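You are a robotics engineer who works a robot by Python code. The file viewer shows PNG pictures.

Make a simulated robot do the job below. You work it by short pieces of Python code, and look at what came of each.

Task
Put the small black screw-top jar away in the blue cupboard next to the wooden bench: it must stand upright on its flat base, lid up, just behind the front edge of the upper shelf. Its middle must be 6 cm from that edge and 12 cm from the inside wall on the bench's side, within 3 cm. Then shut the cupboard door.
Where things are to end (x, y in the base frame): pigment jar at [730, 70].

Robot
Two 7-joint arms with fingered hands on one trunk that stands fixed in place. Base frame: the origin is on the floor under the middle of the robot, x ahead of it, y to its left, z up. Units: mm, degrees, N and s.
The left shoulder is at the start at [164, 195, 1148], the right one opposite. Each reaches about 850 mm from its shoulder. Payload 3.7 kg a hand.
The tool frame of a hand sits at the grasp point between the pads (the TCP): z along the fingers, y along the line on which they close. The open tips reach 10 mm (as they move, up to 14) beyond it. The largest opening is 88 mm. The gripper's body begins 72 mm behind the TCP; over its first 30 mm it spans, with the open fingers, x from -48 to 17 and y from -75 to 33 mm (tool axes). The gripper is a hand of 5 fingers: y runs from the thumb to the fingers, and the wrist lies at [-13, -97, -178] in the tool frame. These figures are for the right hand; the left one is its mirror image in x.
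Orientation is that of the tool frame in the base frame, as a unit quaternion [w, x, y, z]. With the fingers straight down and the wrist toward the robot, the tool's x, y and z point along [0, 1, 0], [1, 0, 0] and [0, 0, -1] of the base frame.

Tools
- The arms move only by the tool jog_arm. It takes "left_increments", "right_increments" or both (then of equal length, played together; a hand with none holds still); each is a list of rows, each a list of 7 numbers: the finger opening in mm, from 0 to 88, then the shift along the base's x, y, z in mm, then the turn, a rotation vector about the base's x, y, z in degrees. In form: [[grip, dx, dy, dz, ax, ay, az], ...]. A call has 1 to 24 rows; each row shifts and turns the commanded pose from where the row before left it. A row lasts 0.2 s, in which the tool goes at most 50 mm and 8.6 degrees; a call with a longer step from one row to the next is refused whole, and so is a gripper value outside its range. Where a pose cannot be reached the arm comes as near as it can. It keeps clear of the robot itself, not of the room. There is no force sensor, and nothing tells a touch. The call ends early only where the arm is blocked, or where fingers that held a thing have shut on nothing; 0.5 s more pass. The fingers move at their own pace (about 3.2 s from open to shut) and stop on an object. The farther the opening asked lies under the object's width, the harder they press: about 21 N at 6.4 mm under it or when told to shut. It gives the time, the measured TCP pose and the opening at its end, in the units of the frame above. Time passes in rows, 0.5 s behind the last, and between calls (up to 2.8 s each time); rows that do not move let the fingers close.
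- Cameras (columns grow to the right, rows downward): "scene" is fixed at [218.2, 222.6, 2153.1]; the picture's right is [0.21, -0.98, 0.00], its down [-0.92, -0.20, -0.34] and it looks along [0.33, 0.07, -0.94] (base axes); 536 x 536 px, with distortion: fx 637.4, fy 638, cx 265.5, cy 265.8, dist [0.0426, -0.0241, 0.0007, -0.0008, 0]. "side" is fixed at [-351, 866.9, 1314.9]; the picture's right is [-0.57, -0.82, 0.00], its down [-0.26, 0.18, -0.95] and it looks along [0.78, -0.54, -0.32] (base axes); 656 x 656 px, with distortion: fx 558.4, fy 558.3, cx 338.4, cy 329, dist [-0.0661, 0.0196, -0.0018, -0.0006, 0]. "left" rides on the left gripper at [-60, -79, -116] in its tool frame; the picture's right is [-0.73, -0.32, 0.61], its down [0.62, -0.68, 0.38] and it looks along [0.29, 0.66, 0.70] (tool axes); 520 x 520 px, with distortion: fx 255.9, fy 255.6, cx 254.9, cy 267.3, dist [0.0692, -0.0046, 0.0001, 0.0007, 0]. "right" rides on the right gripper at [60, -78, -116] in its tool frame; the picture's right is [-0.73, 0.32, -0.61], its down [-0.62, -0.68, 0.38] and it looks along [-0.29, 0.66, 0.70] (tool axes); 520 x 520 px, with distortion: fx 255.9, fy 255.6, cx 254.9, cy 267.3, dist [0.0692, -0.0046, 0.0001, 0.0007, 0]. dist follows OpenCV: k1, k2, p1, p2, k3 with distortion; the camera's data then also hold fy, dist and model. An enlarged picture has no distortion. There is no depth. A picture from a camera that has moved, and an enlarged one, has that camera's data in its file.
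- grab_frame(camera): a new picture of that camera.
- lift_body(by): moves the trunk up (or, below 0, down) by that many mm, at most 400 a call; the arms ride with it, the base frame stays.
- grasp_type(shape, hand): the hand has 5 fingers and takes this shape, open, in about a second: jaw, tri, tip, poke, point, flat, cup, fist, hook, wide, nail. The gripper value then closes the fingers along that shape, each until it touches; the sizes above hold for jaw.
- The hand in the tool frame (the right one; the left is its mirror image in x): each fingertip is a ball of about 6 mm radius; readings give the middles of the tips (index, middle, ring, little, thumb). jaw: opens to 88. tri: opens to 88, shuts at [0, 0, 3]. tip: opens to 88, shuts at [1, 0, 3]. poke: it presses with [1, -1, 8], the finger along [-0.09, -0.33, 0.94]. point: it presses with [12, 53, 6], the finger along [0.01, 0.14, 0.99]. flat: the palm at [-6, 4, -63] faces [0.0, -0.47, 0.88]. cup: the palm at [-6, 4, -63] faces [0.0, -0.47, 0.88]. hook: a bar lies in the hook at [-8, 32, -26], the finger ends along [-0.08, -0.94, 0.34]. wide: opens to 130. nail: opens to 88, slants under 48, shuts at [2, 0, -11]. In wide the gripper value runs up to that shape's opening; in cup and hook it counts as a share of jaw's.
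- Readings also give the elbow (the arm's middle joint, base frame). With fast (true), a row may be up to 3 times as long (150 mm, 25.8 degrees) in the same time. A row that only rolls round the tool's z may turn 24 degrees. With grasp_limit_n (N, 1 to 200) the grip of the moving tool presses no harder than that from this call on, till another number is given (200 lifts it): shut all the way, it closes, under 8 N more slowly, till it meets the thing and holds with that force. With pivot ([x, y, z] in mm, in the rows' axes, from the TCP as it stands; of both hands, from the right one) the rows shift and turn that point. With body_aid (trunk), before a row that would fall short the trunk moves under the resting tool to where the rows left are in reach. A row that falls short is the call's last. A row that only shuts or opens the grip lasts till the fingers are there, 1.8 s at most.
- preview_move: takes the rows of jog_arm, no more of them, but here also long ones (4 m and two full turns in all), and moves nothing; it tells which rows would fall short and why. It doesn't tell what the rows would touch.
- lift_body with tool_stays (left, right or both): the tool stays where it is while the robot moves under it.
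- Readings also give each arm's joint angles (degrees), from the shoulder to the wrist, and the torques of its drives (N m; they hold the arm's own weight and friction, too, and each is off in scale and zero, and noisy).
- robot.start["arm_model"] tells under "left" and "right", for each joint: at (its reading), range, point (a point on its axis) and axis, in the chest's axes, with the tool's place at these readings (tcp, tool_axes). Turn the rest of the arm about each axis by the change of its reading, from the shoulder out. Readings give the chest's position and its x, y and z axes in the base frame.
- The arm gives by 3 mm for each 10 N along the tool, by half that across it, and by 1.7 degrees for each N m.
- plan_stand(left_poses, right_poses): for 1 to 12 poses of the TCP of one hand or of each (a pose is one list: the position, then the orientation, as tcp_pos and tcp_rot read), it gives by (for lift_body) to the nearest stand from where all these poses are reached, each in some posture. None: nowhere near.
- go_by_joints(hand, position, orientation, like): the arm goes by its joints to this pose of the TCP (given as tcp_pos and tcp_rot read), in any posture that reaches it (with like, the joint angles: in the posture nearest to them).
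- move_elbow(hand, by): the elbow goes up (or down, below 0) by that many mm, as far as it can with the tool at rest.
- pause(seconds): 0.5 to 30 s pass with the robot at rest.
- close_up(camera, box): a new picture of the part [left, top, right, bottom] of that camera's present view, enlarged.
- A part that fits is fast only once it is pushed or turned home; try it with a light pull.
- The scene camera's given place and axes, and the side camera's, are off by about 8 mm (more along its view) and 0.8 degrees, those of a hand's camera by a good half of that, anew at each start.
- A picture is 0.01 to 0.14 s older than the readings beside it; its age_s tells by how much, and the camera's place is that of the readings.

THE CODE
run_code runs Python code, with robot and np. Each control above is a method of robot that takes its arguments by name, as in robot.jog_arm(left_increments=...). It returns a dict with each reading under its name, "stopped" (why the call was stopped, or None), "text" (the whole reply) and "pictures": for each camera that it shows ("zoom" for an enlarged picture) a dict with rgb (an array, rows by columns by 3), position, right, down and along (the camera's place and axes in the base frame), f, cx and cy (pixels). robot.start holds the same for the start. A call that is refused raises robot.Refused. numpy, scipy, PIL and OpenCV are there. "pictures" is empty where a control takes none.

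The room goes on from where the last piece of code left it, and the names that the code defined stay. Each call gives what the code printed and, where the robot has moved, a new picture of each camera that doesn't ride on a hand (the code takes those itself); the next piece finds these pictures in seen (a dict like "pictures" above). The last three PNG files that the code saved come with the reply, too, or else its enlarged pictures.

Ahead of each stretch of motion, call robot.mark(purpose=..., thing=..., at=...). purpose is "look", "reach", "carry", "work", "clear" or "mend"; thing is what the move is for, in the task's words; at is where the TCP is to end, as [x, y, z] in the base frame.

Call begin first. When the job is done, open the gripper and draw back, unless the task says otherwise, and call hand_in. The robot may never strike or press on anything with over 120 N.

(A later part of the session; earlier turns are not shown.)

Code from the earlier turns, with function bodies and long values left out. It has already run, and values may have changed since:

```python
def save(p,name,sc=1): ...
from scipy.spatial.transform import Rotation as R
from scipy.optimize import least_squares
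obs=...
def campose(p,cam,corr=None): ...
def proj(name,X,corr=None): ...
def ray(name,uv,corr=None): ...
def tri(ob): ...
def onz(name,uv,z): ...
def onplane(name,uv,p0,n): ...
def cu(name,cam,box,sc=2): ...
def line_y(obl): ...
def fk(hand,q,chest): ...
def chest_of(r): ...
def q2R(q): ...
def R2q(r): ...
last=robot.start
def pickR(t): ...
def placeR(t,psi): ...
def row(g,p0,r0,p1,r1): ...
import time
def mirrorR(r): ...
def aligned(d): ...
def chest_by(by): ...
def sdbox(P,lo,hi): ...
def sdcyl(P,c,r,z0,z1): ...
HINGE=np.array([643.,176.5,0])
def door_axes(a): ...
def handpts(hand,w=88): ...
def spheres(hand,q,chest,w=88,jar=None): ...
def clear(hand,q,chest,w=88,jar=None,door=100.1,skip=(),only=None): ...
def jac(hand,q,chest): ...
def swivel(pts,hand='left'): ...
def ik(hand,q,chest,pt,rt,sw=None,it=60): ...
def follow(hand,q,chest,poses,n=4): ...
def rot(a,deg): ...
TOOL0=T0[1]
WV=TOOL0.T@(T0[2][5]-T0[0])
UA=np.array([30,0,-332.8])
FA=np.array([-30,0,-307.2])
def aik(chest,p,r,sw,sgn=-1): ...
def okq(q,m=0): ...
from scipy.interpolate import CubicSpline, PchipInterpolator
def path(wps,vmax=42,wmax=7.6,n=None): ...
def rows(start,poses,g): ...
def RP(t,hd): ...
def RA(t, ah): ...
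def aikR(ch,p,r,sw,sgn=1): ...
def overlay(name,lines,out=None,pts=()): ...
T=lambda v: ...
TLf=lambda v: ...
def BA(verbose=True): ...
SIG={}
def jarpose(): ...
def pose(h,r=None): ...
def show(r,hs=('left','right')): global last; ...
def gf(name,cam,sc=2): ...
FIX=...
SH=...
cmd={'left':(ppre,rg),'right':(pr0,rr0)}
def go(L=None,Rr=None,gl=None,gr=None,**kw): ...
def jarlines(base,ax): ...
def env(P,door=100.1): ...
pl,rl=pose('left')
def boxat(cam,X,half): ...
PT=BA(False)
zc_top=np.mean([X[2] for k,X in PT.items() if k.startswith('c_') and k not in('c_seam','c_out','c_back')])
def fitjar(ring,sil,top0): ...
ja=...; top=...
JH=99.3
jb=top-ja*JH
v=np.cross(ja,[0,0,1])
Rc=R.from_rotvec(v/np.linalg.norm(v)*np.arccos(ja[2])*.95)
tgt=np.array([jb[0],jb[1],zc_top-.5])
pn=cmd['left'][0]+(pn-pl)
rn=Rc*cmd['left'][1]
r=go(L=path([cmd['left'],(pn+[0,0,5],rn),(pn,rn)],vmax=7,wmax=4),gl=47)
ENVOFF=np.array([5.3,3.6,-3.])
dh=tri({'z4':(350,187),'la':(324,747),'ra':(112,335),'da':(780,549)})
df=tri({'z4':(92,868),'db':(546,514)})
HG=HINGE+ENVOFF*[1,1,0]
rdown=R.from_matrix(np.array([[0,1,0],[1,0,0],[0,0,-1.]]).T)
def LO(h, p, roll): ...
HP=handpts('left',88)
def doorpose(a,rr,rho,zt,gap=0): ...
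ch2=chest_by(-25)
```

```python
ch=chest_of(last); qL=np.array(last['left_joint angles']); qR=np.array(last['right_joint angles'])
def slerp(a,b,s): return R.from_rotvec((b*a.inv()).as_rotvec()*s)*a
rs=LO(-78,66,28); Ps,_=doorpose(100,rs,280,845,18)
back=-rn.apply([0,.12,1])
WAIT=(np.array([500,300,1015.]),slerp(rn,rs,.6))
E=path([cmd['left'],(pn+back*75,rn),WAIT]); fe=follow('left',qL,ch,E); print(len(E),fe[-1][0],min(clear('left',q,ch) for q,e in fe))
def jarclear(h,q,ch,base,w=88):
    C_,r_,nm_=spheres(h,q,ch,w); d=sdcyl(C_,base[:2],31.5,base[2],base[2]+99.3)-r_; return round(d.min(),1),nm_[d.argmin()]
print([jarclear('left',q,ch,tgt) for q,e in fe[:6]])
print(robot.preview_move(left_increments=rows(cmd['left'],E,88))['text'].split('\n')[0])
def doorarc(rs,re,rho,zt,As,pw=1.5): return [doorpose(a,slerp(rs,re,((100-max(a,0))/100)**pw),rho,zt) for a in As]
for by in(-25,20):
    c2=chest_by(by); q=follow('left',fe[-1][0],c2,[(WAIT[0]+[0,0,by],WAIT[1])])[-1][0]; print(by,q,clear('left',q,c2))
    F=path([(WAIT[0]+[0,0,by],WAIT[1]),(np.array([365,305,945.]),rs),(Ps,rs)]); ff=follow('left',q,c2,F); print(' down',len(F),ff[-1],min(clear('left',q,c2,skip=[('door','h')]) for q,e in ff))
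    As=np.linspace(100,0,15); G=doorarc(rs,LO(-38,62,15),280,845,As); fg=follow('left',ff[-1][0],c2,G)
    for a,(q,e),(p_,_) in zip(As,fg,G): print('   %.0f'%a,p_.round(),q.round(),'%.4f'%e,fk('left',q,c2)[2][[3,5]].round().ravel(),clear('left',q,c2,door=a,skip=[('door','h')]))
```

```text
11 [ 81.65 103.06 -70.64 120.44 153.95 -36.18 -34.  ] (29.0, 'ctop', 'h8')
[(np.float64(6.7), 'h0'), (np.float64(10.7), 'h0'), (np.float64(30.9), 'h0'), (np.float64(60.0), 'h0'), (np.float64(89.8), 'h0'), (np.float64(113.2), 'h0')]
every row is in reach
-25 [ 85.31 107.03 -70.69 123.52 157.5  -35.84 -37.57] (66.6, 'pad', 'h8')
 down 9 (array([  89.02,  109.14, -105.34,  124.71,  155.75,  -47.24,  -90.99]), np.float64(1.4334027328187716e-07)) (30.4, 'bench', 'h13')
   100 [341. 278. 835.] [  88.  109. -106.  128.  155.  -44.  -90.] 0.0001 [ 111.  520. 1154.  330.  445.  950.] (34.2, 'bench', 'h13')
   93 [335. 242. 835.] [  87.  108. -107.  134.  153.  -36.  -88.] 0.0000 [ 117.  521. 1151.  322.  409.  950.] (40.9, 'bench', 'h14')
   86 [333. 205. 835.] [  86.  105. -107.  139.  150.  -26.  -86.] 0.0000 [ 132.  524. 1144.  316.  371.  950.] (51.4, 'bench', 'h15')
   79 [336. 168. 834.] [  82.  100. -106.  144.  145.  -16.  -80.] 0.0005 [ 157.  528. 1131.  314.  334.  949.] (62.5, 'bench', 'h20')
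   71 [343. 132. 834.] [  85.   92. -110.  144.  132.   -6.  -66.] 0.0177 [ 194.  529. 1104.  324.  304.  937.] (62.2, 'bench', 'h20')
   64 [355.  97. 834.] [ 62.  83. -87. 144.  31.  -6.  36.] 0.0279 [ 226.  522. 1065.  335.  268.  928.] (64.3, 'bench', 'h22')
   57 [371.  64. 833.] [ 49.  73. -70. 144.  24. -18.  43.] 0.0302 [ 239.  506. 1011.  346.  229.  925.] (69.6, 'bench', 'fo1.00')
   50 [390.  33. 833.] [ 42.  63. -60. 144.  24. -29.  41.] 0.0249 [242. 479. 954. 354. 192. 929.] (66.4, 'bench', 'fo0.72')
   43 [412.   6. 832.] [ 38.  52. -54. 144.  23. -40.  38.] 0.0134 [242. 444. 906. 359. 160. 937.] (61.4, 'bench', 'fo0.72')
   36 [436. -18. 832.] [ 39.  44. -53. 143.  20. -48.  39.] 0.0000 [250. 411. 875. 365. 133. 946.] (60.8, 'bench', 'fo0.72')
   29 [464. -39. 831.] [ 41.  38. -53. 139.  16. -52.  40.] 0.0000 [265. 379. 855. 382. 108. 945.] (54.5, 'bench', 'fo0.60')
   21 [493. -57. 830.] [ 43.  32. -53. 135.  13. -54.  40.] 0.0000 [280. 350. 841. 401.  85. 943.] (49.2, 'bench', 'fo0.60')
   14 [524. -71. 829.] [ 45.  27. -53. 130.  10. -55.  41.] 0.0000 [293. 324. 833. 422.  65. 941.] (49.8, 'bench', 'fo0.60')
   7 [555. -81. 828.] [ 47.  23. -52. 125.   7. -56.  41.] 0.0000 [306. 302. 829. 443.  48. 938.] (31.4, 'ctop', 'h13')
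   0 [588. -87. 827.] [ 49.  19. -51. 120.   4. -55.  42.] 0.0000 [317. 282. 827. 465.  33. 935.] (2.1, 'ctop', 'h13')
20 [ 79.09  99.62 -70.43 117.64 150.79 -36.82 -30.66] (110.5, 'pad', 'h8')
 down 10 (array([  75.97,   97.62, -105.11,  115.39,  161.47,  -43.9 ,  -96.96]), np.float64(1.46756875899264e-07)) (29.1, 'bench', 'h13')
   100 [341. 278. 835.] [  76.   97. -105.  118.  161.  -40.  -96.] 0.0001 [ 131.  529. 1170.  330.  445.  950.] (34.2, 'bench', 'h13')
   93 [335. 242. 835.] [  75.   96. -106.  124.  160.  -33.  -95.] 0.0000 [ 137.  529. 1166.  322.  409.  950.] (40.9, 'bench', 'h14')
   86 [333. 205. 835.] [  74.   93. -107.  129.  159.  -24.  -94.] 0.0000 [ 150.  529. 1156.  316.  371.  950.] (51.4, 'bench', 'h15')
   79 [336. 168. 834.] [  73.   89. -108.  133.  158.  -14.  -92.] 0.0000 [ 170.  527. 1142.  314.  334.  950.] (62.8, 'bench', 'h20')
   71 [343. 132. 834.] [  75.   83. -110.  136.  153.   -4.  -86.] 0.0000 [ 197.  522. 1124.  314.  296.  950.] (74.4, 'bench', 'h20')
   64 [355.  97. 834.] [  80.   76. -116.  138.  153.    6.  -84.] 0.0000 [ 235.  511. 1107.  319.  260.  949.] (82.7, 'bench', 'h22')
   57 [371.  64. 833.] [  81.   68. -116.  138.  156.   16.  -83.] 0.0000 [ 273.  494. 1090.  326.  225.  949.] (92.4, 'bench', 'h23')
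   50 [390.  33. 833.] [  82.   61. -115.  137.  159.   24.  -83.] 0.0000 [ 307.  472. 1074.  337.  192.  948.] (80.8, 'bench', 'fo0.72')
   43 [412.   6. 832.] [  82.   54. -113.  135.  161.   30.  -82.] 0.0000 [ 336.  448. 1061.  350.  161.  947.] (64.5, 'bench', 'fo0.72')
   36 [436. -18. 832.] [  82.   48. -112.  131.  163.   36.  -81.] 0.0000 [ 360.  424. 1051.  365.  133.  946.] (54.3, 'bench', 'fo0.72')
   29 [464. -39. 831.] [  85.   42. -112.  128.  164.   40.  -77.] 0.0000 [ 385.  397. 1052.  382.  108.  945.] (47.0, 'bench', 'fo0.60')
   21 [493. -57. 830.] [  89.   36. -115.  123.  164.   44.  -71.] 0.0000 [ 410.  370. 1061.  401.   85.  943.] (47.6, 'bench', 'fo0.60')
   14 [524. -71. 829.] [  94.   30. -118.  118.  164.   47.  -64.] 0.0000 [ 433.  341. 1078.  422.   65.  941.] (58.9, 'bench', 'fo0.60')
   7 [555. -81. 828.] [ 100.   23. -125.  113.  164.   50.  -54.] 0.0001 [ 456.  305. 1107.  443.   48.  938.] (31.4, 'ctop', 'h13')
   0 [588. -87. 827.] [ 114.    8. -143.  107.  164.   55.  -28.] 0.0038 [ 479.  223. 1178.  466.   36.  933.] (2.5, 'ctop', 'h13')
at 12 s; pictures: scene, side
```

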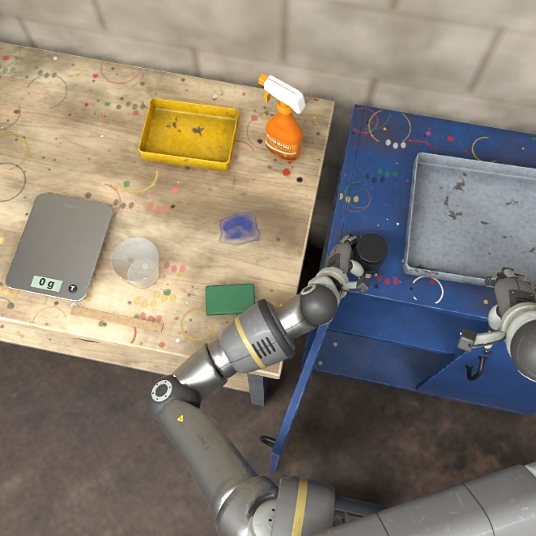

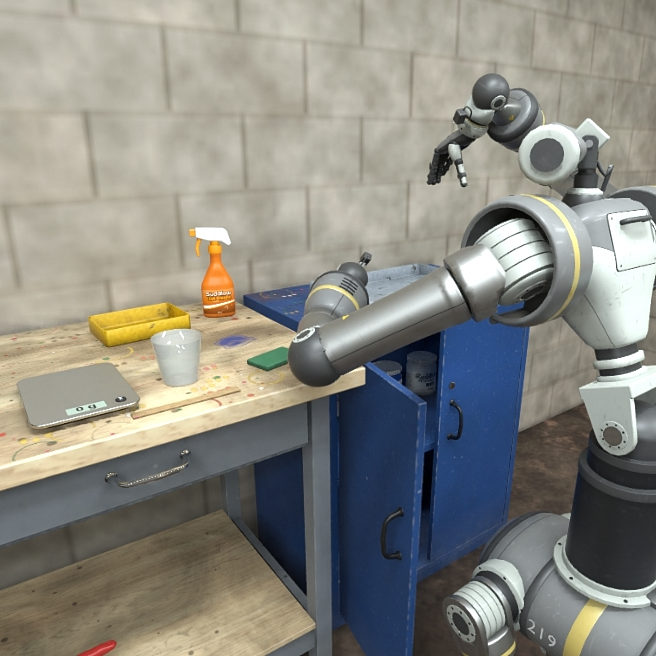

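```python
def Ry(a): c,s=np.cos(a),np.sin(a); return np.array([[c,0,s],[0,1,0],[-s,0,c]])
def Rx(a): c,s=np.cos(a),np.sin(a); return np.array([[1,0,0],[0,c,-s],[0,s,c]])
def Rz(a): c,s=np.cos(a),np.sin(a); return np.array([[c,-s,0],[s,c,0],[0,0,1]])
def ffk(q,ch):
    a=np.radians(q); R1=ch[1]@Ry(-a[0]); R2=R1@Rx(a[1]); R3=R2@Rz(a[2]); R4=R3@Ry(-a[3]); R5=R4@Rz(a[4]); R6=R5@Ry(-a[5]); M=R6@Rz(a[6])@TOOL0
    S=ch[0]+ch[1]@np.array([20,195,0]); E=S+R3@UA; W=E+R4@FA; p=W-M@WV
    A=np.array([-R1[:,1],R2[:,0],R3[:,2],-R4[:,1],R5[:,2],-R6[:,1],R6[:,2]]); D=(p-np.array([S,S,S,E,W,W,W]))/1000
    J=np.vstack([A[:,1]*D[:,2]-A[:,2]*D[:,1],A[:,2]*D[:,0]-A[:,0]*D[:,2],A[:,0]*D[:,1]-A[:,1]*D[:,0],A.T]); return p,M,J,S,E,W
def ffollow(q,ch,Ps,Ms):
    out=[];q=np.array(q,float)
    for pt,Mt in zip(Ps,Ms):
        for g in(.5,1,1):
            p,M,J,S,E,W=ffk(q,ch); D=Mt@M.T; e=np.concatenate([(pt-p)/1000,[(D[2,1]-D[1,2])/2,(D[0,2]-D[2,0])/2,(D[1,0]-D[0,1])/2]])*g
            q=q+np.degrees(J.T@np.linalg.solve(J@J.T+1e-4*np.eye(6),e))
        out.append(np.concatenate([q,S,E,W]))
    return np.array(out)
UPS=np.array([(.4,53),(.7,47),(1,47)]); FOS=np.array([(.3,45),(.45,52),(.6,64),(.72,64),(.85,48),(1,40)])
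def armsph(o):
    S,E,W=o[:,None,7:10],o[:,None,10:13],o[:,None,13:16]
    return np.concatenate([S+(E-S)*UPS[None,:,:1],E+(W-E)*FOS[None,:,:1]],1),np.concatenate([UPS[:,1],FOS[:,1]])
def doorpose(a,rr,rho,zt,gap=0):
    u,n=door_axes(a); P=HP[:16,:3]@rr.as_matrix().T
    lead=(P@n-(HP[:16,3]-1)).min()
    p=HG+u*(rho-P[4]@u)+n*(gap-lead); p[2]=zt-P[4][2]; return p,rr
def doorplan(x,As):
    f=PchipInterpolator([0,50,100],np.array([x[10:15],x[5:10],x[0:5]]))
    return [doorpose(a,LO(*f(np.clip(a,0,100))[:3]),*f(np.clip(a,0,100))[3:]) for a in As]
def bodyclear(C,r,c2):
    Q=(C-c2[0])@c2[1]; return np.minimum(sdbox(Q,[-90,-95,-200],[85,95,40])-15,sdcyl(C,(20,0),115,0,940))-r
def evalx(x,by,det=False):
    As=np.linspace(100,0,13); G=doorplan(x,As); rs=G[0][1]; Ps=G[0][0]+door_axes(100)[1]*18
    W_=(np.array([560,265,1015.]),slerp(rn,rs,np.clip(x[15]/100,0,1)))
    E=[(pn+back*40,rn),(pn+back*75,rn)]+[(pn+back*75+(W_[0]-pn-back*75)*s,slerp(rn,W_[1],s)) for s in(.2,.4,.6,.8,1)]
    o1=ffollow(qL,ch,[p for p,_ in E],[r.as_matrix() for _,r in E]); c2=chest_by(by); w=W_[0]+[0,0,by]; m=Ps+[22,15,110]
    F=[(w,W_[1])]+[(w+(m-w)*s,slerp(W_[1],rs,s)) for s in np.linspace(1/6,1,6)]+[(m+(Ps-m)*s,rs) for s in(.33,.66,1)]+G
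    P=np.array([p for p,_ in F]); M=np.array([r.as_matrix() for _,r in F]); o=ffollow(o1[-1,:7],c2,P,M); Q=np.vstack([qL,o1[:,:7],o[:,:7]])
    C,r=armsph(o); Hh=P[:,None]+np.einsum('nij,kj->nki',M,HP[:,:3])
    ea=env(C); eh=env(Hh); ca=np.minimum(ea['bench'],ea['ctop'])-r; chb=eh['bench']-HP[:,3]; cht=eh['ctop'][-1]-HP[:,3]; cb=bodyclear(C[:,1:],r[1:],c2)
    pen=lambda v: (np.maximum(v,0)**2).sum()
    c=np.linalg.norm(np.diff(Q,axis=0),axis=1).sum()+.15*np.linalg.norm(np.diff(o[:,10:13],axis=0),axis=1).sum()+3*pen(Q[:,3]-139)+pen(Q[:,5]+25)+pen(-105-Q[:,5])+pen(np.abs(Q[:,4])-150)+pen(45-ca.min(1))+pen(25-chb.min(1))+3*pen(15-cht.min())+pen(40-cb.min(1))
    c+=pen(np.array(x[[4,9,14]])-845)+pen(x[[3,8,13]]-295)+pen(240-x[[3,8,13]])+.01*(np.diff(x[[3,8,13]])**2).sum()+.02*(np.diff(x[[4,9,14]])**2).sum()+pen(x[[1,6,11]]-72)+pen(45-x[[1,6,11]])
    if det:
        for i in range(len(o)): print('  ',P[i].round(),o[i,:7].round(),o[i,10:13].round(),'arm %.0f hand %.0f body %.0f'%(ca[i].min(),chb[i].min(),cb[i].min()))
    return c
def cem(f,x0,s0,it=25,n=40,seed=0):
    rg_=np.random.default_rng(seed); m=np.array(x0,float); s=np.array(s0,float); best=(f(m),m.copy())
    for _ in range(it):
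        X=m+s*rg_.standard_normal((n,len(m))); X[0]=best[1]; c=np.array([f(x) for x in X]); i=np.argsort(c)[:n//4]
        if c[i[0]]<best[0]: best=(c[i[0]],X[i[0]].copy())
        s=.6*s+.4*np.sqrt(((X[i]-m)**2).mean(0)); m=X[i].mean(0)
    return best
t0=time.time(); SOL={}
for by in(-25,35):
    SOL[by]=cem(lambda x:evalx(x,by),[-65,65,25,280,840,-45,65,25,280,835,-15,60,20,280,830,30],[15,8,20,12,8]*3+[20],it=20,n=32); print(by,SOL[by][0],SOL[by][1].round(),time.time()-t0); evalx(SOL[by][1],by,True)
```

```text
-25 1504.5813854878404 [-31.  28.  23. 276. 844. -61.  55.  14. 284. 812.  15.  63.  25. 283. 841.  73.] 5.164939641952515
   [560. 265. 990.] [ 30. 109. -40. 136. -76. -42. 192.] [ 204.  517. 1211.] arm 83 hand 48 body 254
   [528. 266. 978.] [ 29. 111. -48. 139. -83. -51. 192.] [ 202.  514. 1221.] arm 88 hand 34 body 252
   [496. 267. 966.] [ 28. 112. -55. 140. -90. -58. 191.] [ 201.  513. 1225.] arm 101 hand 21 body 250
   [465. 268. 954.] [ 26. 112. -61. 140. -97. -65. 189.] [ 202.  513. 1223.] arm 121 hand 15 body 250
   [433. 269. 942.] [  24.  111.  -67.  140. -104.  -72.  186.] [ 203.  515. 1216.] arm 145 hand 39 body 252
   [401. 271. 930.] [  21.  110.  -73.  139. -110.  -77.  182.] [ 204.  518. 1205.] arm 172 hand 51 body 250
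   [369. 272. 918.] [  19.  107.  -77.  137. -117.  -83.  178.] [ 203.  522. 1190.] arm 192 hand 54 body 249
   [362. 267. 881.] [  18.  100.  -78.  132. -118.  -81.  176.] [ 196.  528. 1148.] arm 189 hand 40 body 247
   [355. 262. 845.] [  17.   93.  -78.  126. -120.  -81.  175.] [ 189.  529. 1109.] arm 192 hand 46 body 248
   [347. 257. 808.] [  17.   86.  -78.  120. -121.  -80.  175.] [ 181.  525. 1071.] arm 199 hand 56 body 250
   [344. 239. 808.] [  17.   85.  -78.  122. -121.  -79.  172.] [ 179.  524. 1062.] arm 202 hand 59 body 238
   [334. 208. 800.] [  19.   87.  -78.  125. -127.  -66.  173.] [ 183.  526. 1074.] arm 189 hand 68 body 234
   [332. 173. 795.] [  21.   87.  -76.  129. -129.  -52.  172.] [ 187.  526. 1073.] arm 173 hand 79 body 216
   [337. 136. 791.] [  24.   84.  -74.  134. -126.  -37.  168.] [ 189.  523. 1059.] arm 156 hand 94 body 191
   [349.  99. 789.] [  26.   79.  -70.  137. -114.  -23.  156.] [ 193.  517. 1030.] arm 138 hand 104 body 167
   [368.  62. 788.] [ 25.  71. -62. 139. -75. -11. 118.] [190. 501. 988.] arm 118 hand 109 body 149
   [391.  29. 789.] [ 46.  65. -79. 139. -39. -18.  87.] [247. 486. 968.] arm 87 hand 111 body 141
   [416.  -1. 792.] [ 57.  57. -86. 138. -26. -28.  79.] [287. 460. 945.] arm 62 hand 125 body 136
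   [444. -32. 796.] [ 60.  48. -86. 137. -20. -43.  78.] [316. 423. 915.] arm 51 hand 154 body 125
   [476. -63. 802.] [ 59.  36. -83. 134. -20. -60.  79.] [334. 369. 878.] arm 56 hand 195 body 112
   [513. -92. 809.] [ 56.  23. -78. 127. -23. -77.  82.] [342. 296. 845.] arm 60 hand 244 body 113
   [ 554. -117.  818.] [ 55.   8. -74. 116. -31. -91.  86.] [345. 212. 829.] arm 67 hand 299 body 109
   [ 602. -137.  828.] [  57.   -7.  -68.   97.  -39. -102.   95.] [353. 127. 841.] arm 111 hand 317 body 78
35 496.99625008318964 [-23.  43. -12. 261. 830. -29.  51.  30. 288. 832. -20.  51.  30. 278. 827.  98.] 10.208780527114868
   [ 560.  265. 1050.] [ 48.  94. -52. 135. -34. -23. 106.] [ 150.  529. 1194.] arm 172 hand 105 body 249
   [ 531.  270. 1026.] [ 47.  98. -60. 137. -52. -28. 120.] [ 136.  529. 1210.] arm 162 hand 80 body 245
   [ 502.  274. 1002.] [ 45. 100. -67. 139. -65. -33. 128.] [ 127.  528. 1220.] arm 158 hand 56 body 242
   [473. 279. 977.] [ 43. 102. -73. 140. -75. -39. 133.] [ 123.  527. 1226.] arm 161 hand 32 body 241
   [444. 283. 953.] [ 39. 102. -79. 139. -83. -45. 135.] [ 122.  527. 1227.] arm 171 hand 28 body 237
   [415. 288. 929.] [ 36. 102. -84. 138. -91. -52. 136.] [ 123.  527. 1223.] arm 186 hand 53 body 234
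   [386. 293. 905.] [ 32. 100. -89. 135. -96. -58. 137.] [ 126.  528. 1213.] arm 207 hand 41 body 233
   [379. 288. 868.] [ 31.  94. -91. 130. -98. -60. 135.] [ 135.  529. 1177.] arm 209 hand 26 body 231
   [371. 283. 832.] [ 29.  88. -92. 125. -99. -63. 134.] [ 143.  527. 1143.] arm 211 hand 33 body 234
   [364. 278. 795.] [  28.   82.  -94.  118. -100.  -65.  134.] [ 148.  520. 1108.] arm 210 hand 46 body 237
   [361. 260. 795.] [ 27.  80. -94. 120. -99. -65. 130.] [ 150.  518. 1099.] arm 211 hand 49 body 224
   [343. 215. 797.] [ 27.  77. -95. 125. -97. -63. 132.] [ 150.  514. 1086.] arm 219 hand 65 body 189
   [333. 170. 801.] [ 26.  73. -95. 128. -92. -60. 133.] [ 154.  506. 1064.] arm 221 hand 87 body 155
   [330. 124. 805.] [ 26.  68. -95. 131. -85. -59. 131.] [ 160.  492. 1035.] arm 217 hand 111 body 120
   [336.  78. 809.] [ 27.  61. -93. 132. -77. -58. 128.] [ 169.  472. 1002.] arm 207 hand 137 body 89
   [351.  36. 811.] [ 29.  54. -92. 132. -69. -58. 124.] [183. 446. 970.] arm 191 hand 161 body 70
   [374.  -1. 812.] [ 31.  46. -90. 129. -62. -58. 119.] [202. 416. 944.] arm 172 hand 185 body 69
   [403. -33. 812.] [ 35.  40. -88. 126. -55. -58. 115.] [224. 385. 926.] arm 151 hand 203 body 69
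   [437. -61. 811.] [ 38.  34. -86. 121. -50. -58. 113.] [246. 356. 915.] arm 133 hand 219 body 82
   [475. -83. 811.] [ 41.  29. -84. 115. -46. -57. 112.] [268. 328. 910.] arm 117 hand 230 body 105
   [515. -99. 810.] [ 44.  24. -82. 108. -43. -56. 112.] [288. 304. 910.] arm 101 hand 240 body 127
   [ 556. -108.  808.] [ 47.  20. -80. 101. -40. -55. 113.] [305. 283. 913.] arm 86 hand 250 body 129
   [ 596. -110.  807.] [ 49.  17. -78.  94. -39. -53. 114.] [320. 266. 917.] arm 75 hand 258 body 124
at 12 s; pictures: none, as the robot has not moved
```

```python
_evalx=evalx
def evalx2(x,by,det=False):
    c=_evalx(x,by,det); As=[100,75,50,25,0]
    for a,(p,rr) in zip(As,doorplan(x,As)):
        d=env(p+rr.apply(HP[:,:3]),a)['door']-HP[:,3]
        c+=2*max(0,18-d[16:].min())**2+2*max(0,6-d[[2,3,6,7,10,11,14,15]].min())**2+2*max(0,3-d[12:14].min())**2
        if det: print(a,d.round())
    return c
for by in(35,):
    SOL[by]=cem(lambda x:evalx2(x,by),[-50,52,25,280,835,-35,52,28,285,832,-20,52,25,280,830,60],[10,6,15,10,6]*3+[25],it=35,n=48); print(by,SOL[by][0],SOL[by][1].round()); evalx2(SOL[by][1],by,True)
```

```text
35 471.3149638536158 [-22.  42.   1. 263. 822. -35.  44.  32. 262. 823. -28.  45.  41. 261. 830. 113.]
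   [ 560.  265. 1050.] [ 45.  94. -50. 134. -40. -23. 123.] [ 149.  529. 1196.] arm 167 hand 103 body 253
   [ 530.  268. 1025.] [ 44.  98. -57. 137. -56. -29. 135.] [ 138.  528. 1211.] arm 157 hand 78 body 247
   [500. 271. 999.] [ 41. 100. -64. 138. -67. -35. 142.] [ 131.  528. 1220.] arm 153 hand 53 body 243
   [470. 274. 974.] [ 38. 101. -70. 139. -76. -42. 145.] [ 129.  527. 1224.] arm 157 hand 28 body 241
   [440. 277. 948.] [ 34. 101. -76. 138. -84. -48. 147.] [ 129.  527. 1222.] arm 168 hand 33 body 235
   [411. 280. 923.] [ 31. 100. -81. 137. -90. -54. 148.] [ 131.  528. 1214.] arm 186 hand 49 body 230
   [381. 283. 898.] [ 27.  98. -86. 134. -96. -60. 148.] [ 133.  529. 1201.] arm 209 hand 35 body 227
   [373. 278. 861.] [ 26.  91. -87. 129. -98. -62. 146.] [ 139.  529. 1164.] arm 212 hand 28 body 227
   [366. 273. 825.] [ 24.  85. -89. 123. -99. -64. 146.] [ 143.  525. 1130.] arm 212 hand 35 body 232
   [359. 268. 788.] [  23.   79.  -90.  117. -101.  -66.  146.] [ 146.  517. 1096.] arm 213 hand 53 body 234
   [356. 250. 788.] [ 23.  78. -90. 118. -99. -66. 142.] [ 146.  514. 1086.] arm 215 hand 56 body 217
   [347. 209. 789.] [  23.   75.  -90.  121. -100.  -63.  144.] [ 148.  509. 1071.] arm 215 hand 63 body 192
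   [345. 168. 791.] [ 24.  71. -90. 123. -98. -59. 145.] [ 153.  501. 1052.] arm 211 hand 77 body 168
   [349. 127. 794.] [ 25.  67. -90. 124. -95. -55. 144.] [ 160.  489. 1029.] arm 201 hand 97 body 146
   [359.  87. 796.] [ 27.  62. -89. 124. -89. -52. 143.] [ 170.  474. 1004.] arm 188 hand 116 body 129
   [375.  50. 798.] [ 29.  56. -87. 124. -83. -49. 140.] [182. 454. 980.] arm 170 hand 138 body 119
   [396.  16. 800.] [ 31.  50. -86. 122. -76. -47. 137.] [198. 431. 958.] arm 151 hand 154 body 111
   [423. -14. 801.] [ 34.  44. -84. 119. -70. -46. 135.] [216. 406. 940.] arm 132 hand 170 body 109
   [453. -40. 803.] [ 37.  39. -83. 115. -64. -44. 133.] [236. 382. 928.] arm 112 hand 180 body 116
   [486. -61. 806.] [ 39.  34. -81. 111. -59. -43. 133.] [255. 359. 921.] arm 94 hand 188 body 131
   [521. -76. 808.] [ 42.  30. -80. 106. -55. -42. 133.] [274. 338. 918.] arm 81 hand 198 body 146
   [557. -87. 810.] [ 45.  27. -78. 100. -52. -41. 134.] [292. 318. 918.] arm 71 hand 209 body 146
   [594. -92. 812.] [ 48.  23. -77.  95. -50. -40. 134.] [308. 299. 920.] arm 61 hand 219 body 139
100 [-1.  0.  4.  8. 13. 14. 18. 22. 27. 28. 32. 36. 42. 43. 47. 48. 17. 18. 27. 37. 38. 17. 56. 72. 75. 89.]
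75 [ -1.  10.  26.  48.   8.  19.  35.  58.  19.  30.  47.  67.  39.  50.  66.  76.  34.  47.  64.  79.  83.  66. 100. 112.  98. 119.]
50 [ -1.  12.  33.  63.   2.  15.  37.  67.   9.  21.  43.  71.  25.  38.  59.  75.  56.  72.  91. 108.  96.  87. 124. 144. 130. 153.]
25 [  0.  10.  31.  62.  -1.   9.  30.  61.   1.  10.  32.  61.  11.  21.  42.  60.  75.  87. 102. 114.  87.  85. 121. 145. 156. 173.]
0 [  6.  11.  29.  55.   1.   7.  24.  52.  -1.   4.  22.  48.   3.   8.  26.  44.  90.  96. 104. 108.  71.  76. 105. 130. 164. 171.]
at 12 s; pictures: none, as the robot has not moved
```

```python
WAIT=(np.array([560,265,1022.]),LO(-30,48,38))
E=path([cmd['left'],(pn+back*70,rn),WAIT]); fe=follow('left',qL,ch,E); print(len(E),fe[-1][0],min(clear('left',q,ch) for q,e in fe),[jarclear('left',q,ch,tgt)[0] for q,e in fe[:5]])
rq=RA(75,30); lat=rq.apply([.966,0,.259]); print(lat)
Pq=tgt+[0,1,94.9]+lat*3.5
C=path([cmd['right'],(Pq+[-4,-6,68],rq)]); C=[cmd['right']]+C; fc=follow('right',qR,ch,C); print(len(C),fc[-1][0],min(clear('right',q,ch) for q,e in fc))
dm=[]
for i in range(len(C)):
    a,ra,_=spheres('left',fe[min(i,len(E)-1)][0],ch); b,rb_,_=spheres('right',fc[i][0],ch); dm.append((np.linalg.norm(a[1:,None]-b[None,1:],axis=2)-ra[1:,None]-rb_[None,1:]).min().round())
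print(dm)
pv=robot.preview_move(left_increments=rows(cmd['left'],E+[E[-1]]*(len(C)-len(E)),88),right_increments=rows(cmd['right'],C,88))['text'].split('\n')[0]; print(pv)
if 'every row' in pv and min(dm)>60:
    robot.mark(purpose='clear',thing='small black screw-top jar',at=[float(v) for v in WAIT[0]])
    r=go(L=[cmd['left']],gl=88)
    cu('r6','right',boxat('right',pl,55)); overlay('r6',jarlines(tgt,[0,0,1]))
    if r['left_gripper_width']>84:
        robot.mark(purpose='reach',thing='small black screw-top jar',at=[float(v) for v in Pq])
        r=go(L=E,gl=88,Rr=C,gr=88)
        cu('r7','right',boxat('right',Pq,130)); overlay('r7',jarlines(tgt,[0,0,1]))
        cu('d7','side',boxat('side',Pq,50),1.6); overlay('d7',jarlines(tgt,[0,0,1]))
        cu('l7','left',boxat('left',Pq,130)); overlay('l7',jarlines(tgt,[0,0,1]))
```

```text
9 [ 91.92  98.78 -86.57 131.87 -49.51  -5.75 169.22] (28.7, 'ctop', 'h8') [np.float64(6.6), np.float64(10.6), np.float64(30.5), np.float64(59.8), np.float64(86.4)]
[-0.19  0.98 -0.  ]
10 [ 110.25    9.46  -71.93   81.54 -120.59   76.57 -115.86] (119.6, 'gtray', 'h8')
[np.float64(202.0), np.float64(190.0), np.float64(184.0), np.float64(184.0), np.float64(183.0), np.float64(185.0), np.float64(187.0), np.float64(165.0), np.float64(153.0), np.float64(147.0)]
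every row is in reach
stopped None t 13.6 chest [146.2, 0.0, 1157.2]
left [711.4, 120.7, 943.9] [0.358, 0.483, 0.768, -0.224] w 86.9 q [67.9, 47.7, -50.4, 112.0, 30.4, -53.3, 102.5] elbow [346.9, 423.9, 990.1] sw -25
  err [1.94 2.15 0.19] [-0.02  0.17 -0.27]
stopped None t 16.2 chest [146.1, 0.1, 1157.2]
left [559.8, 266.7, 1021.5] [0.43, 0.678, 0.592, -0.072] w 86.9 q [95.2, 98.8, -89.3, 131.6, -45.1, -4.9, 165.0] elbow [147.8, 529.0, 1156.8] sw 10
right [706.6, 121.9, 1063.3] [-0.102, 0.63, 0.766, 0.084] w 87.4 q [116.3, 11.1, -80.5, 81.3, -113.9, 70.6, -113.1] elbow [494.8, -228.1, 1174.7] sw -6
  err [-0.2  1.7 -0.5] [-0.07  0.33 -0.1 ]
  err [ 0.3  -0.52 -0.56] [0.18 0.02 0.17]
at 16 s; pictures: scene, side, r7.png, d7.png, l7.png
```

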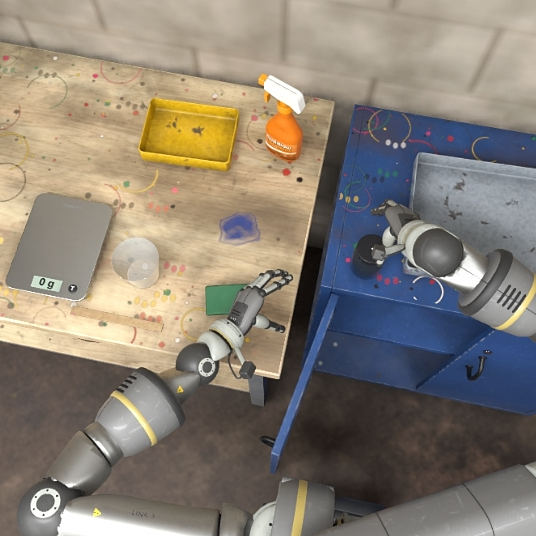

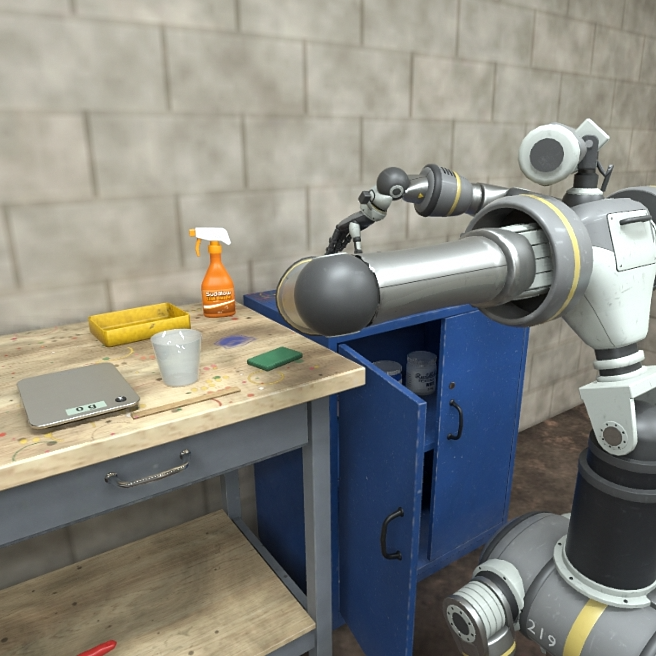

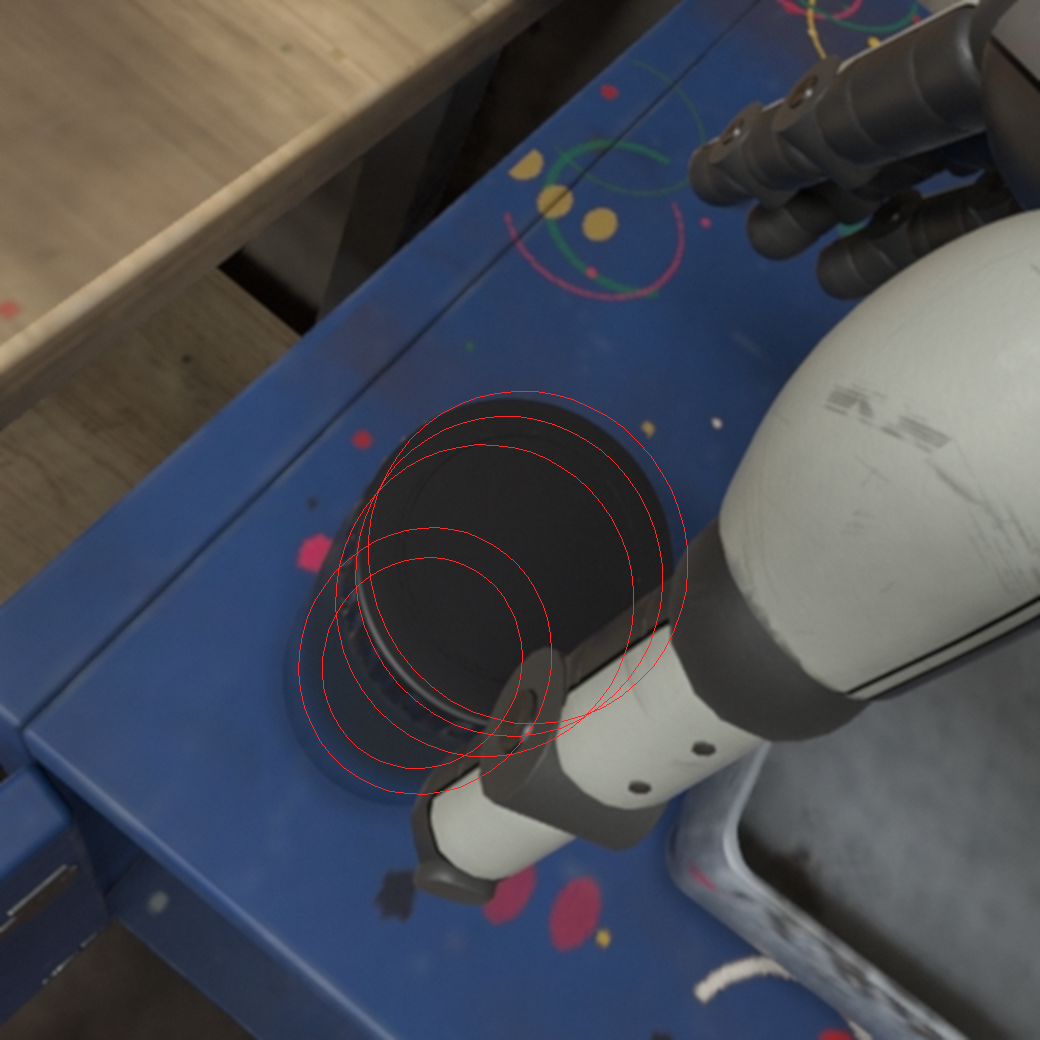

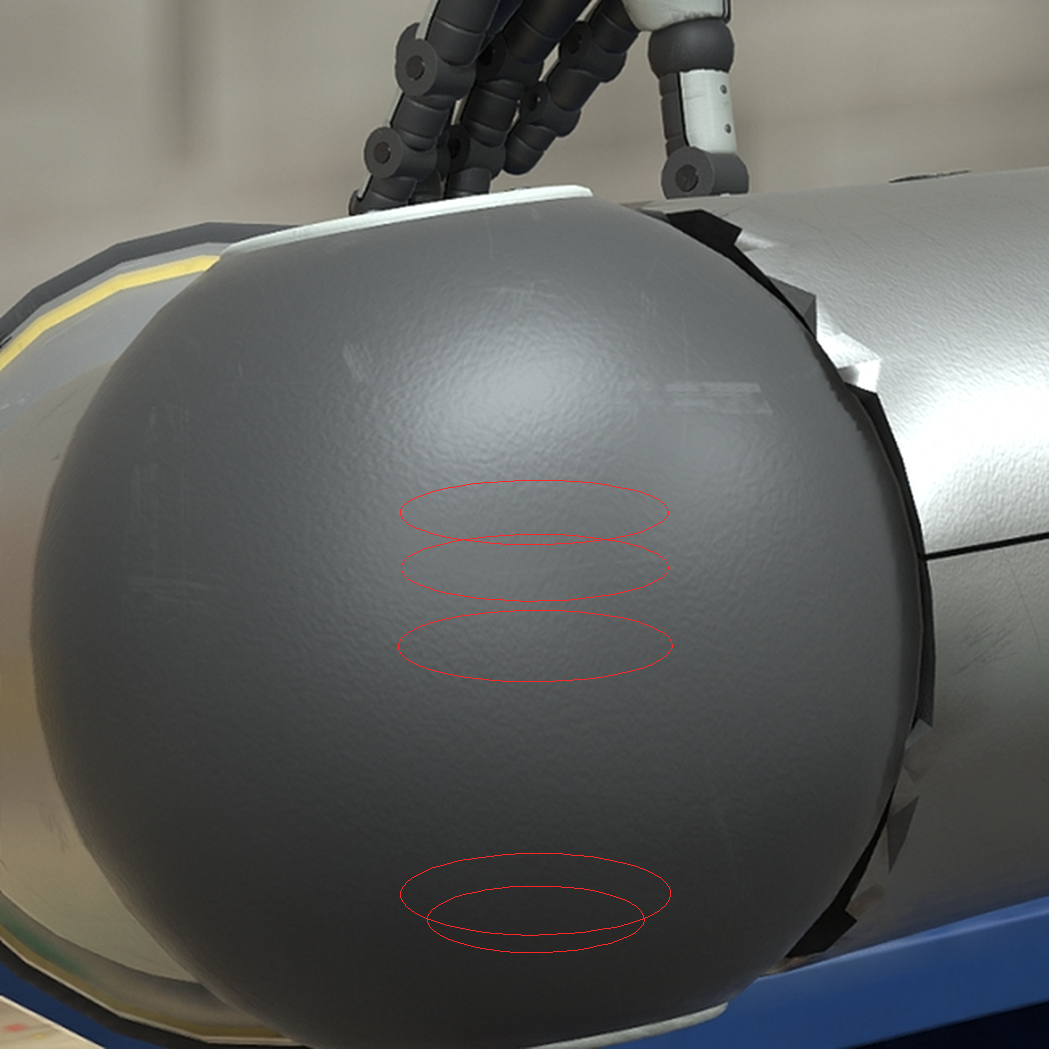

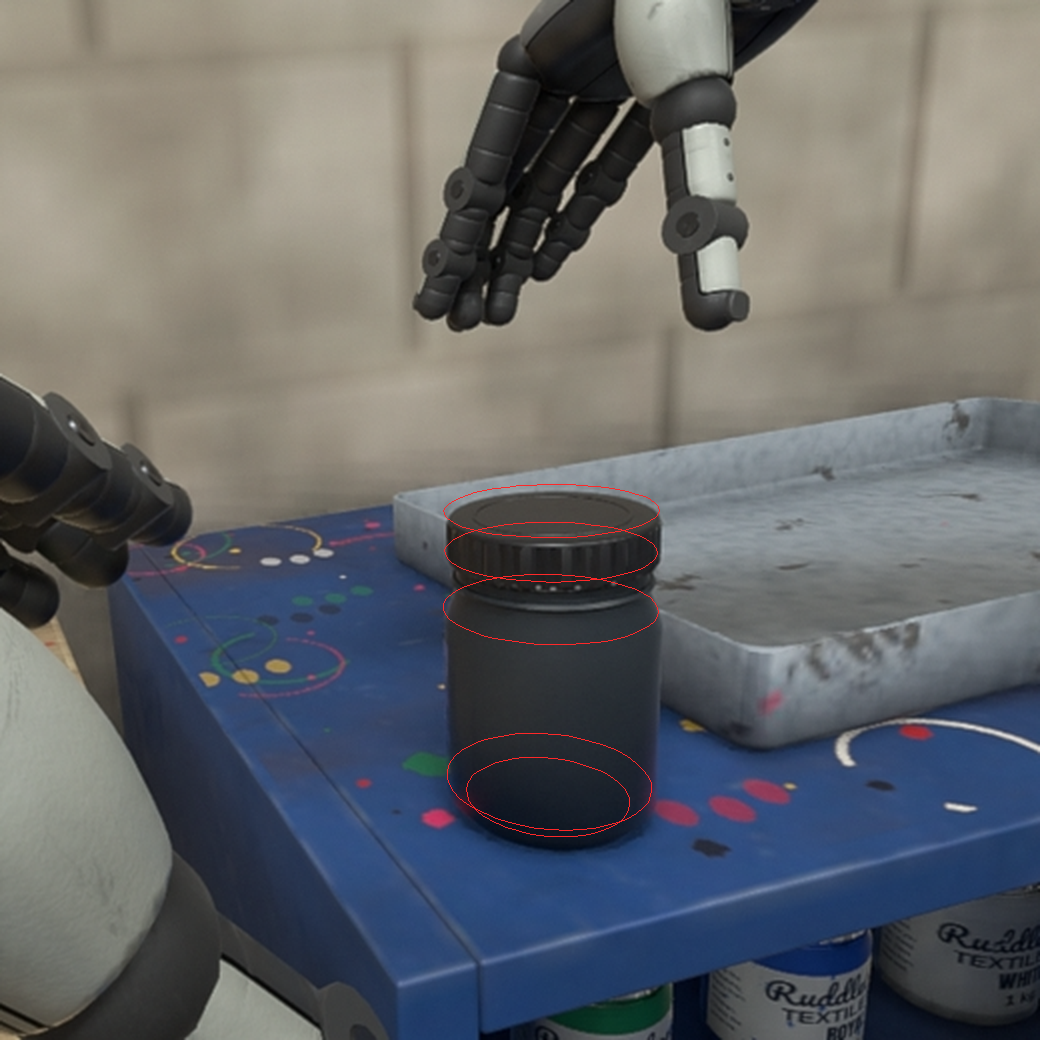

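```python
pr,rr=pose('right'); tipsR=[[5,49,2],[-9,50,3],[-23,50,0],[0,-50,1]]; tw=[pr+rr.apply(v) for v in tipsR]
for k,uv in{'c_pink':(437,818),'c_r1':(677,813),'c_r3':(766,792),'c_red':(916,732),'c_y3':(278,666),'c_w1':(270,562),'c_y':(235,551),'c_seam':(478,962)}.items(): obs[k]['l7']=uv
for k,uv in{'c_y3':(599,224),'c_r3':(575,913),'c_seam':(22,728)}.items(): obs[k]['r7']=uv
SIG.update(l7=4,r7=3)
FIX+=[('r7',(718,178),tw[0]),('r7',(778,230),tw[1]),('r7',(845,270),tw[2]),('l7',(430,304),tw[0]),('l7',(462,316),tw[1]),('l7',(499,310),tw[2]),('l7',(708,304),tw[3])]
PT=BA(False); print([(n,(proj(n,X)-uv).round()) for n,uv,X in FIX[-7:]])
zc_top=np.mean([X[2] for k,X in PT.items() if k.startswith('c_') and k not in('c_seam','c_out','c_back')]); print(zc_top,[(proj('l7',PT[k])-obs[k]['l7']).round() for k in('c_pink','c_r1','c_r3','c_red','c_y')])
line_y(SH)
jb=np.array([707.5,124.5,zc_top])
cu('l8','left',boxat('left',jb+[0,0,80],80)); overlay('l8',jarlines(jb,[0,0,1]),pts=tw)
cu('s8','scene',boxat('scene',jb+[0,0,80],45)); overlay('s8',jarlines(jb,[0,0,1]),pts=tw)
cu('l9','left',[300,300,520,520])
```

```text
scene [-4.71 -4.87  9.96  0.12 -0.11  0.37]
side [-3.93 -2.67 -5.22 -0.05  0.26  0.39]
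left [-8.51 -0.57 10.43 -0.23  0.11 -0.04]
right [ 3.34 -0.85  8.03  0.03 -0.24 -0.14]
c_seam [649.28 182.19 899.84] 6.4
b_red [892.07 325.03 900.83] 1.1
b_p2 [623.23 510.07 901.03] 1.1
[('r7', array([3., 1.])), ('r7', array([-0., -1.])), ('r7', array([1., 3.])), ('l7', array([ 6., -8.])), ('l7', array([  5., -10.])), ('l7', array([ 2., -7.])), ('l7', array([ 9., -7.]))]
900.1895509371213 [array([ 1., -4.]), array([-1., -5.]), array([-0., -6.]), array([-2., -4.]), array([-0., -3.])]
[676.82 481.53] res [ 0.54 -0.87  0.16 -0.35  0.88 -0.4  -0.09  0.14] [np.float64(155.4), np.float64(-180.5), np.float64(118.2), np.float64(-131.1), np.float64(172.3), np.float64(-123.2), np.float64(-145.6), np.float64(-183.0)]
at 16 s; pictures: l8.png, s8.png, l9.png
```

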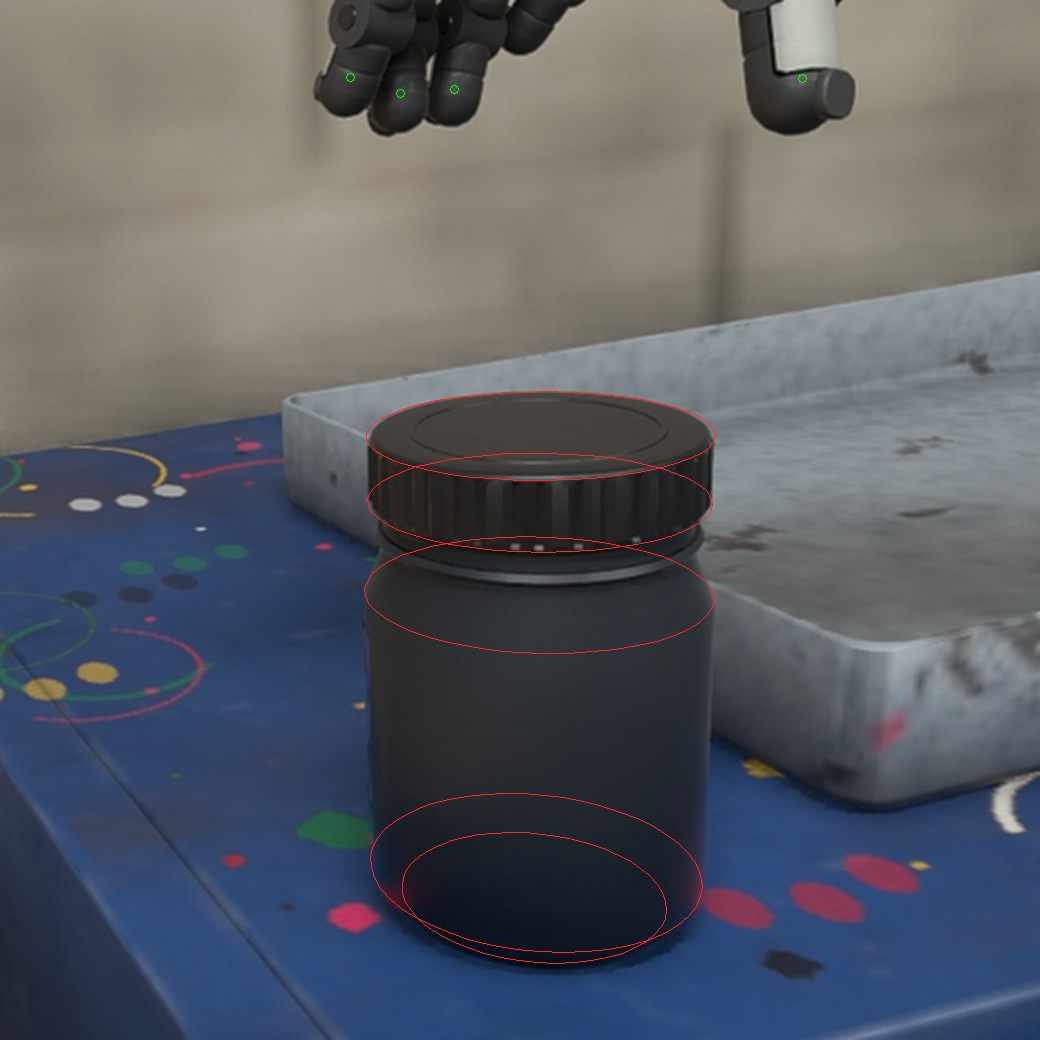

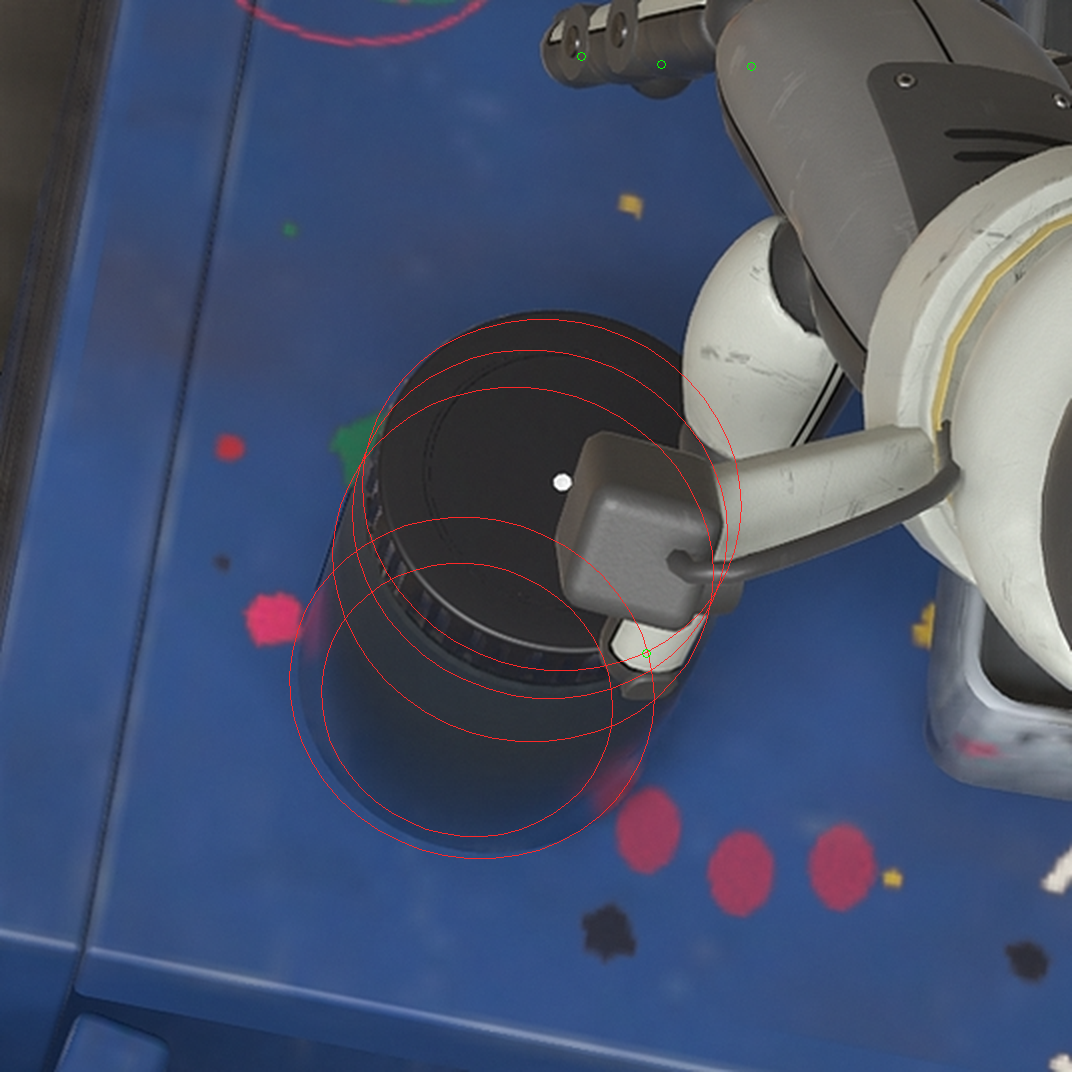

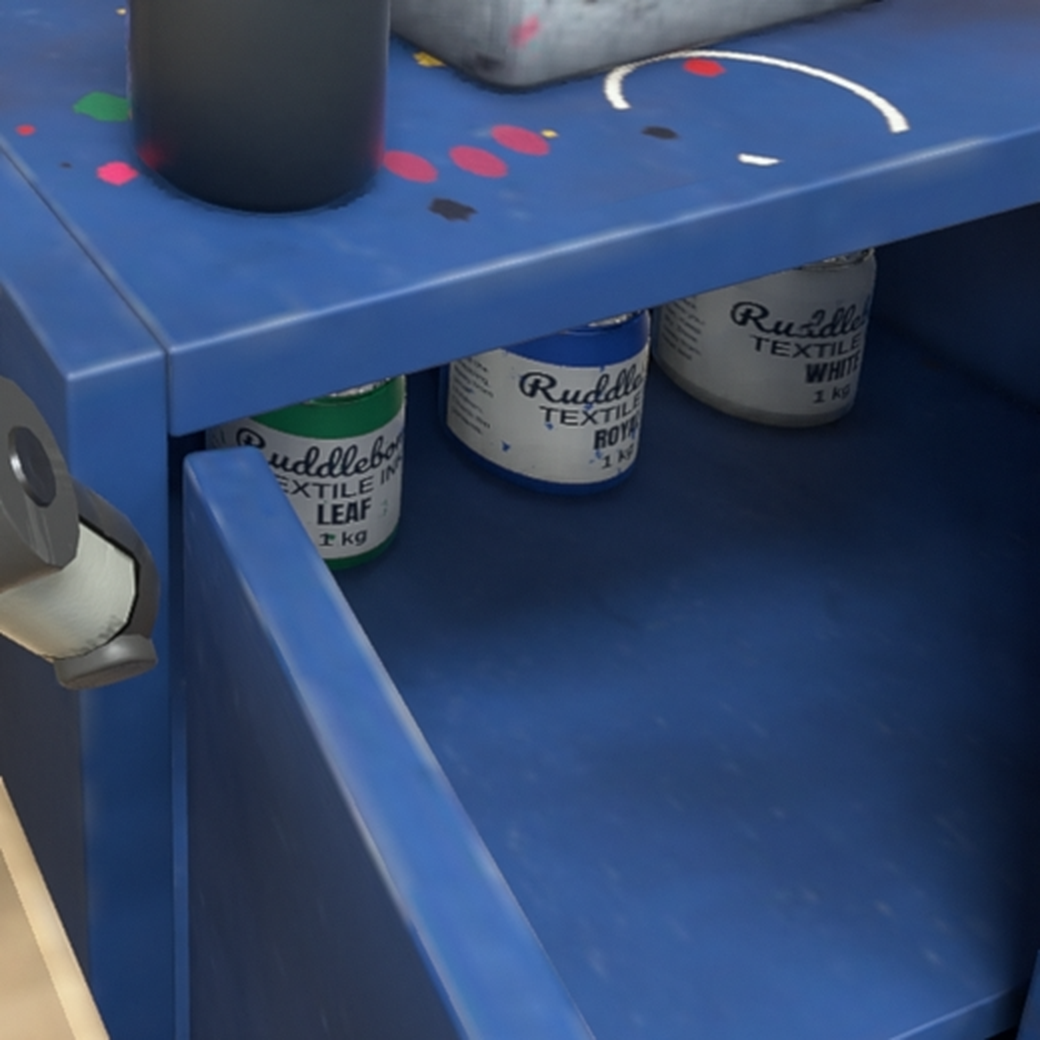

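```python
print('green',onz('l9',(335,570),482),'blue',onz('l9',(565,495),482),'white',onz('l9',(790,427),482))
jb=np.array([708.8,124,901.8]); Pq=jb+[0,0,94.2]+lat*3.5; print(Pq)
robot.mark(purpose='reach',thing='small black screw-top jar',at=[float(v) for v in Pq])
r=robot.lift_body(by=-30); show(r); print(r['chest axes'],r['trunk travel left (down, up)'])
for h in('left','right'): print(h,pose(h)[0]-cmd[h][0],np.degrees((pose(h)[1]*cmd[h][1].inv()).as_rotvec()))
pv=robot.preview_move(right_increments=[[88,0,0,0,0,0,0]]); print(pv['text'],pose('right')[0]+pose('right')[1].apply(tipsR))
```

```text
green [922.29 -68.   482.  ] blue [ 924.66 -219.55  482.  ] white [ 923.92 -378.34  482.  ]
[708.13 127.44 996.  ]
stopped None t 17.2 chest [171.6, 0.2, 1127.1]
left [559.5, 266.6, 992.4] [0.431, 0.677, 0.592, -0.069] w 86.9 q [116.3, 103.9, -103.8, 135.6, -14.7, -2.9, 132.3] elbow [138.4, 524.4, 1109.6] sw 8
right [706.9, 121.7, 1035.7] [-0.101, 0.631, 0.765, 0.086] w 87.4 q [122.2, 13.0, -80.6, 88.2, -115.2, 72.5, -108.1] elbow [522.3, -241.8, 1144.0] sw -5
[[0.8812, 0.0, -0.4728], [0.0, 1.0, 0.0001], [0.4728, 0.0, 0.8812]] [-141.0, 275.0]
left [ -0.5   1.6 -29.6] [0.01 0.03 0.13]
right [  0.6   -0.72 -28.16] [ 0.28 -0.19 -0.03]
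every row is in reach
right fingertips at the last pose, as now bent (base frame): [[754.0, 136.0, 1033.0], [757.0, 123.0, 1029.0], [760.0, 109.0, 1028.0], [761.0, 92.0, 1040.0], [657.0, 112.0, 1033.0]] [[ 754.    136.25 1035.29]
 [ 757.51  123.44 1030.65]
 [ 760.23  109.4  1029.86]
 [ 657.76  112.47 1034.53]]
at 17 s; pictures: scene, side
```

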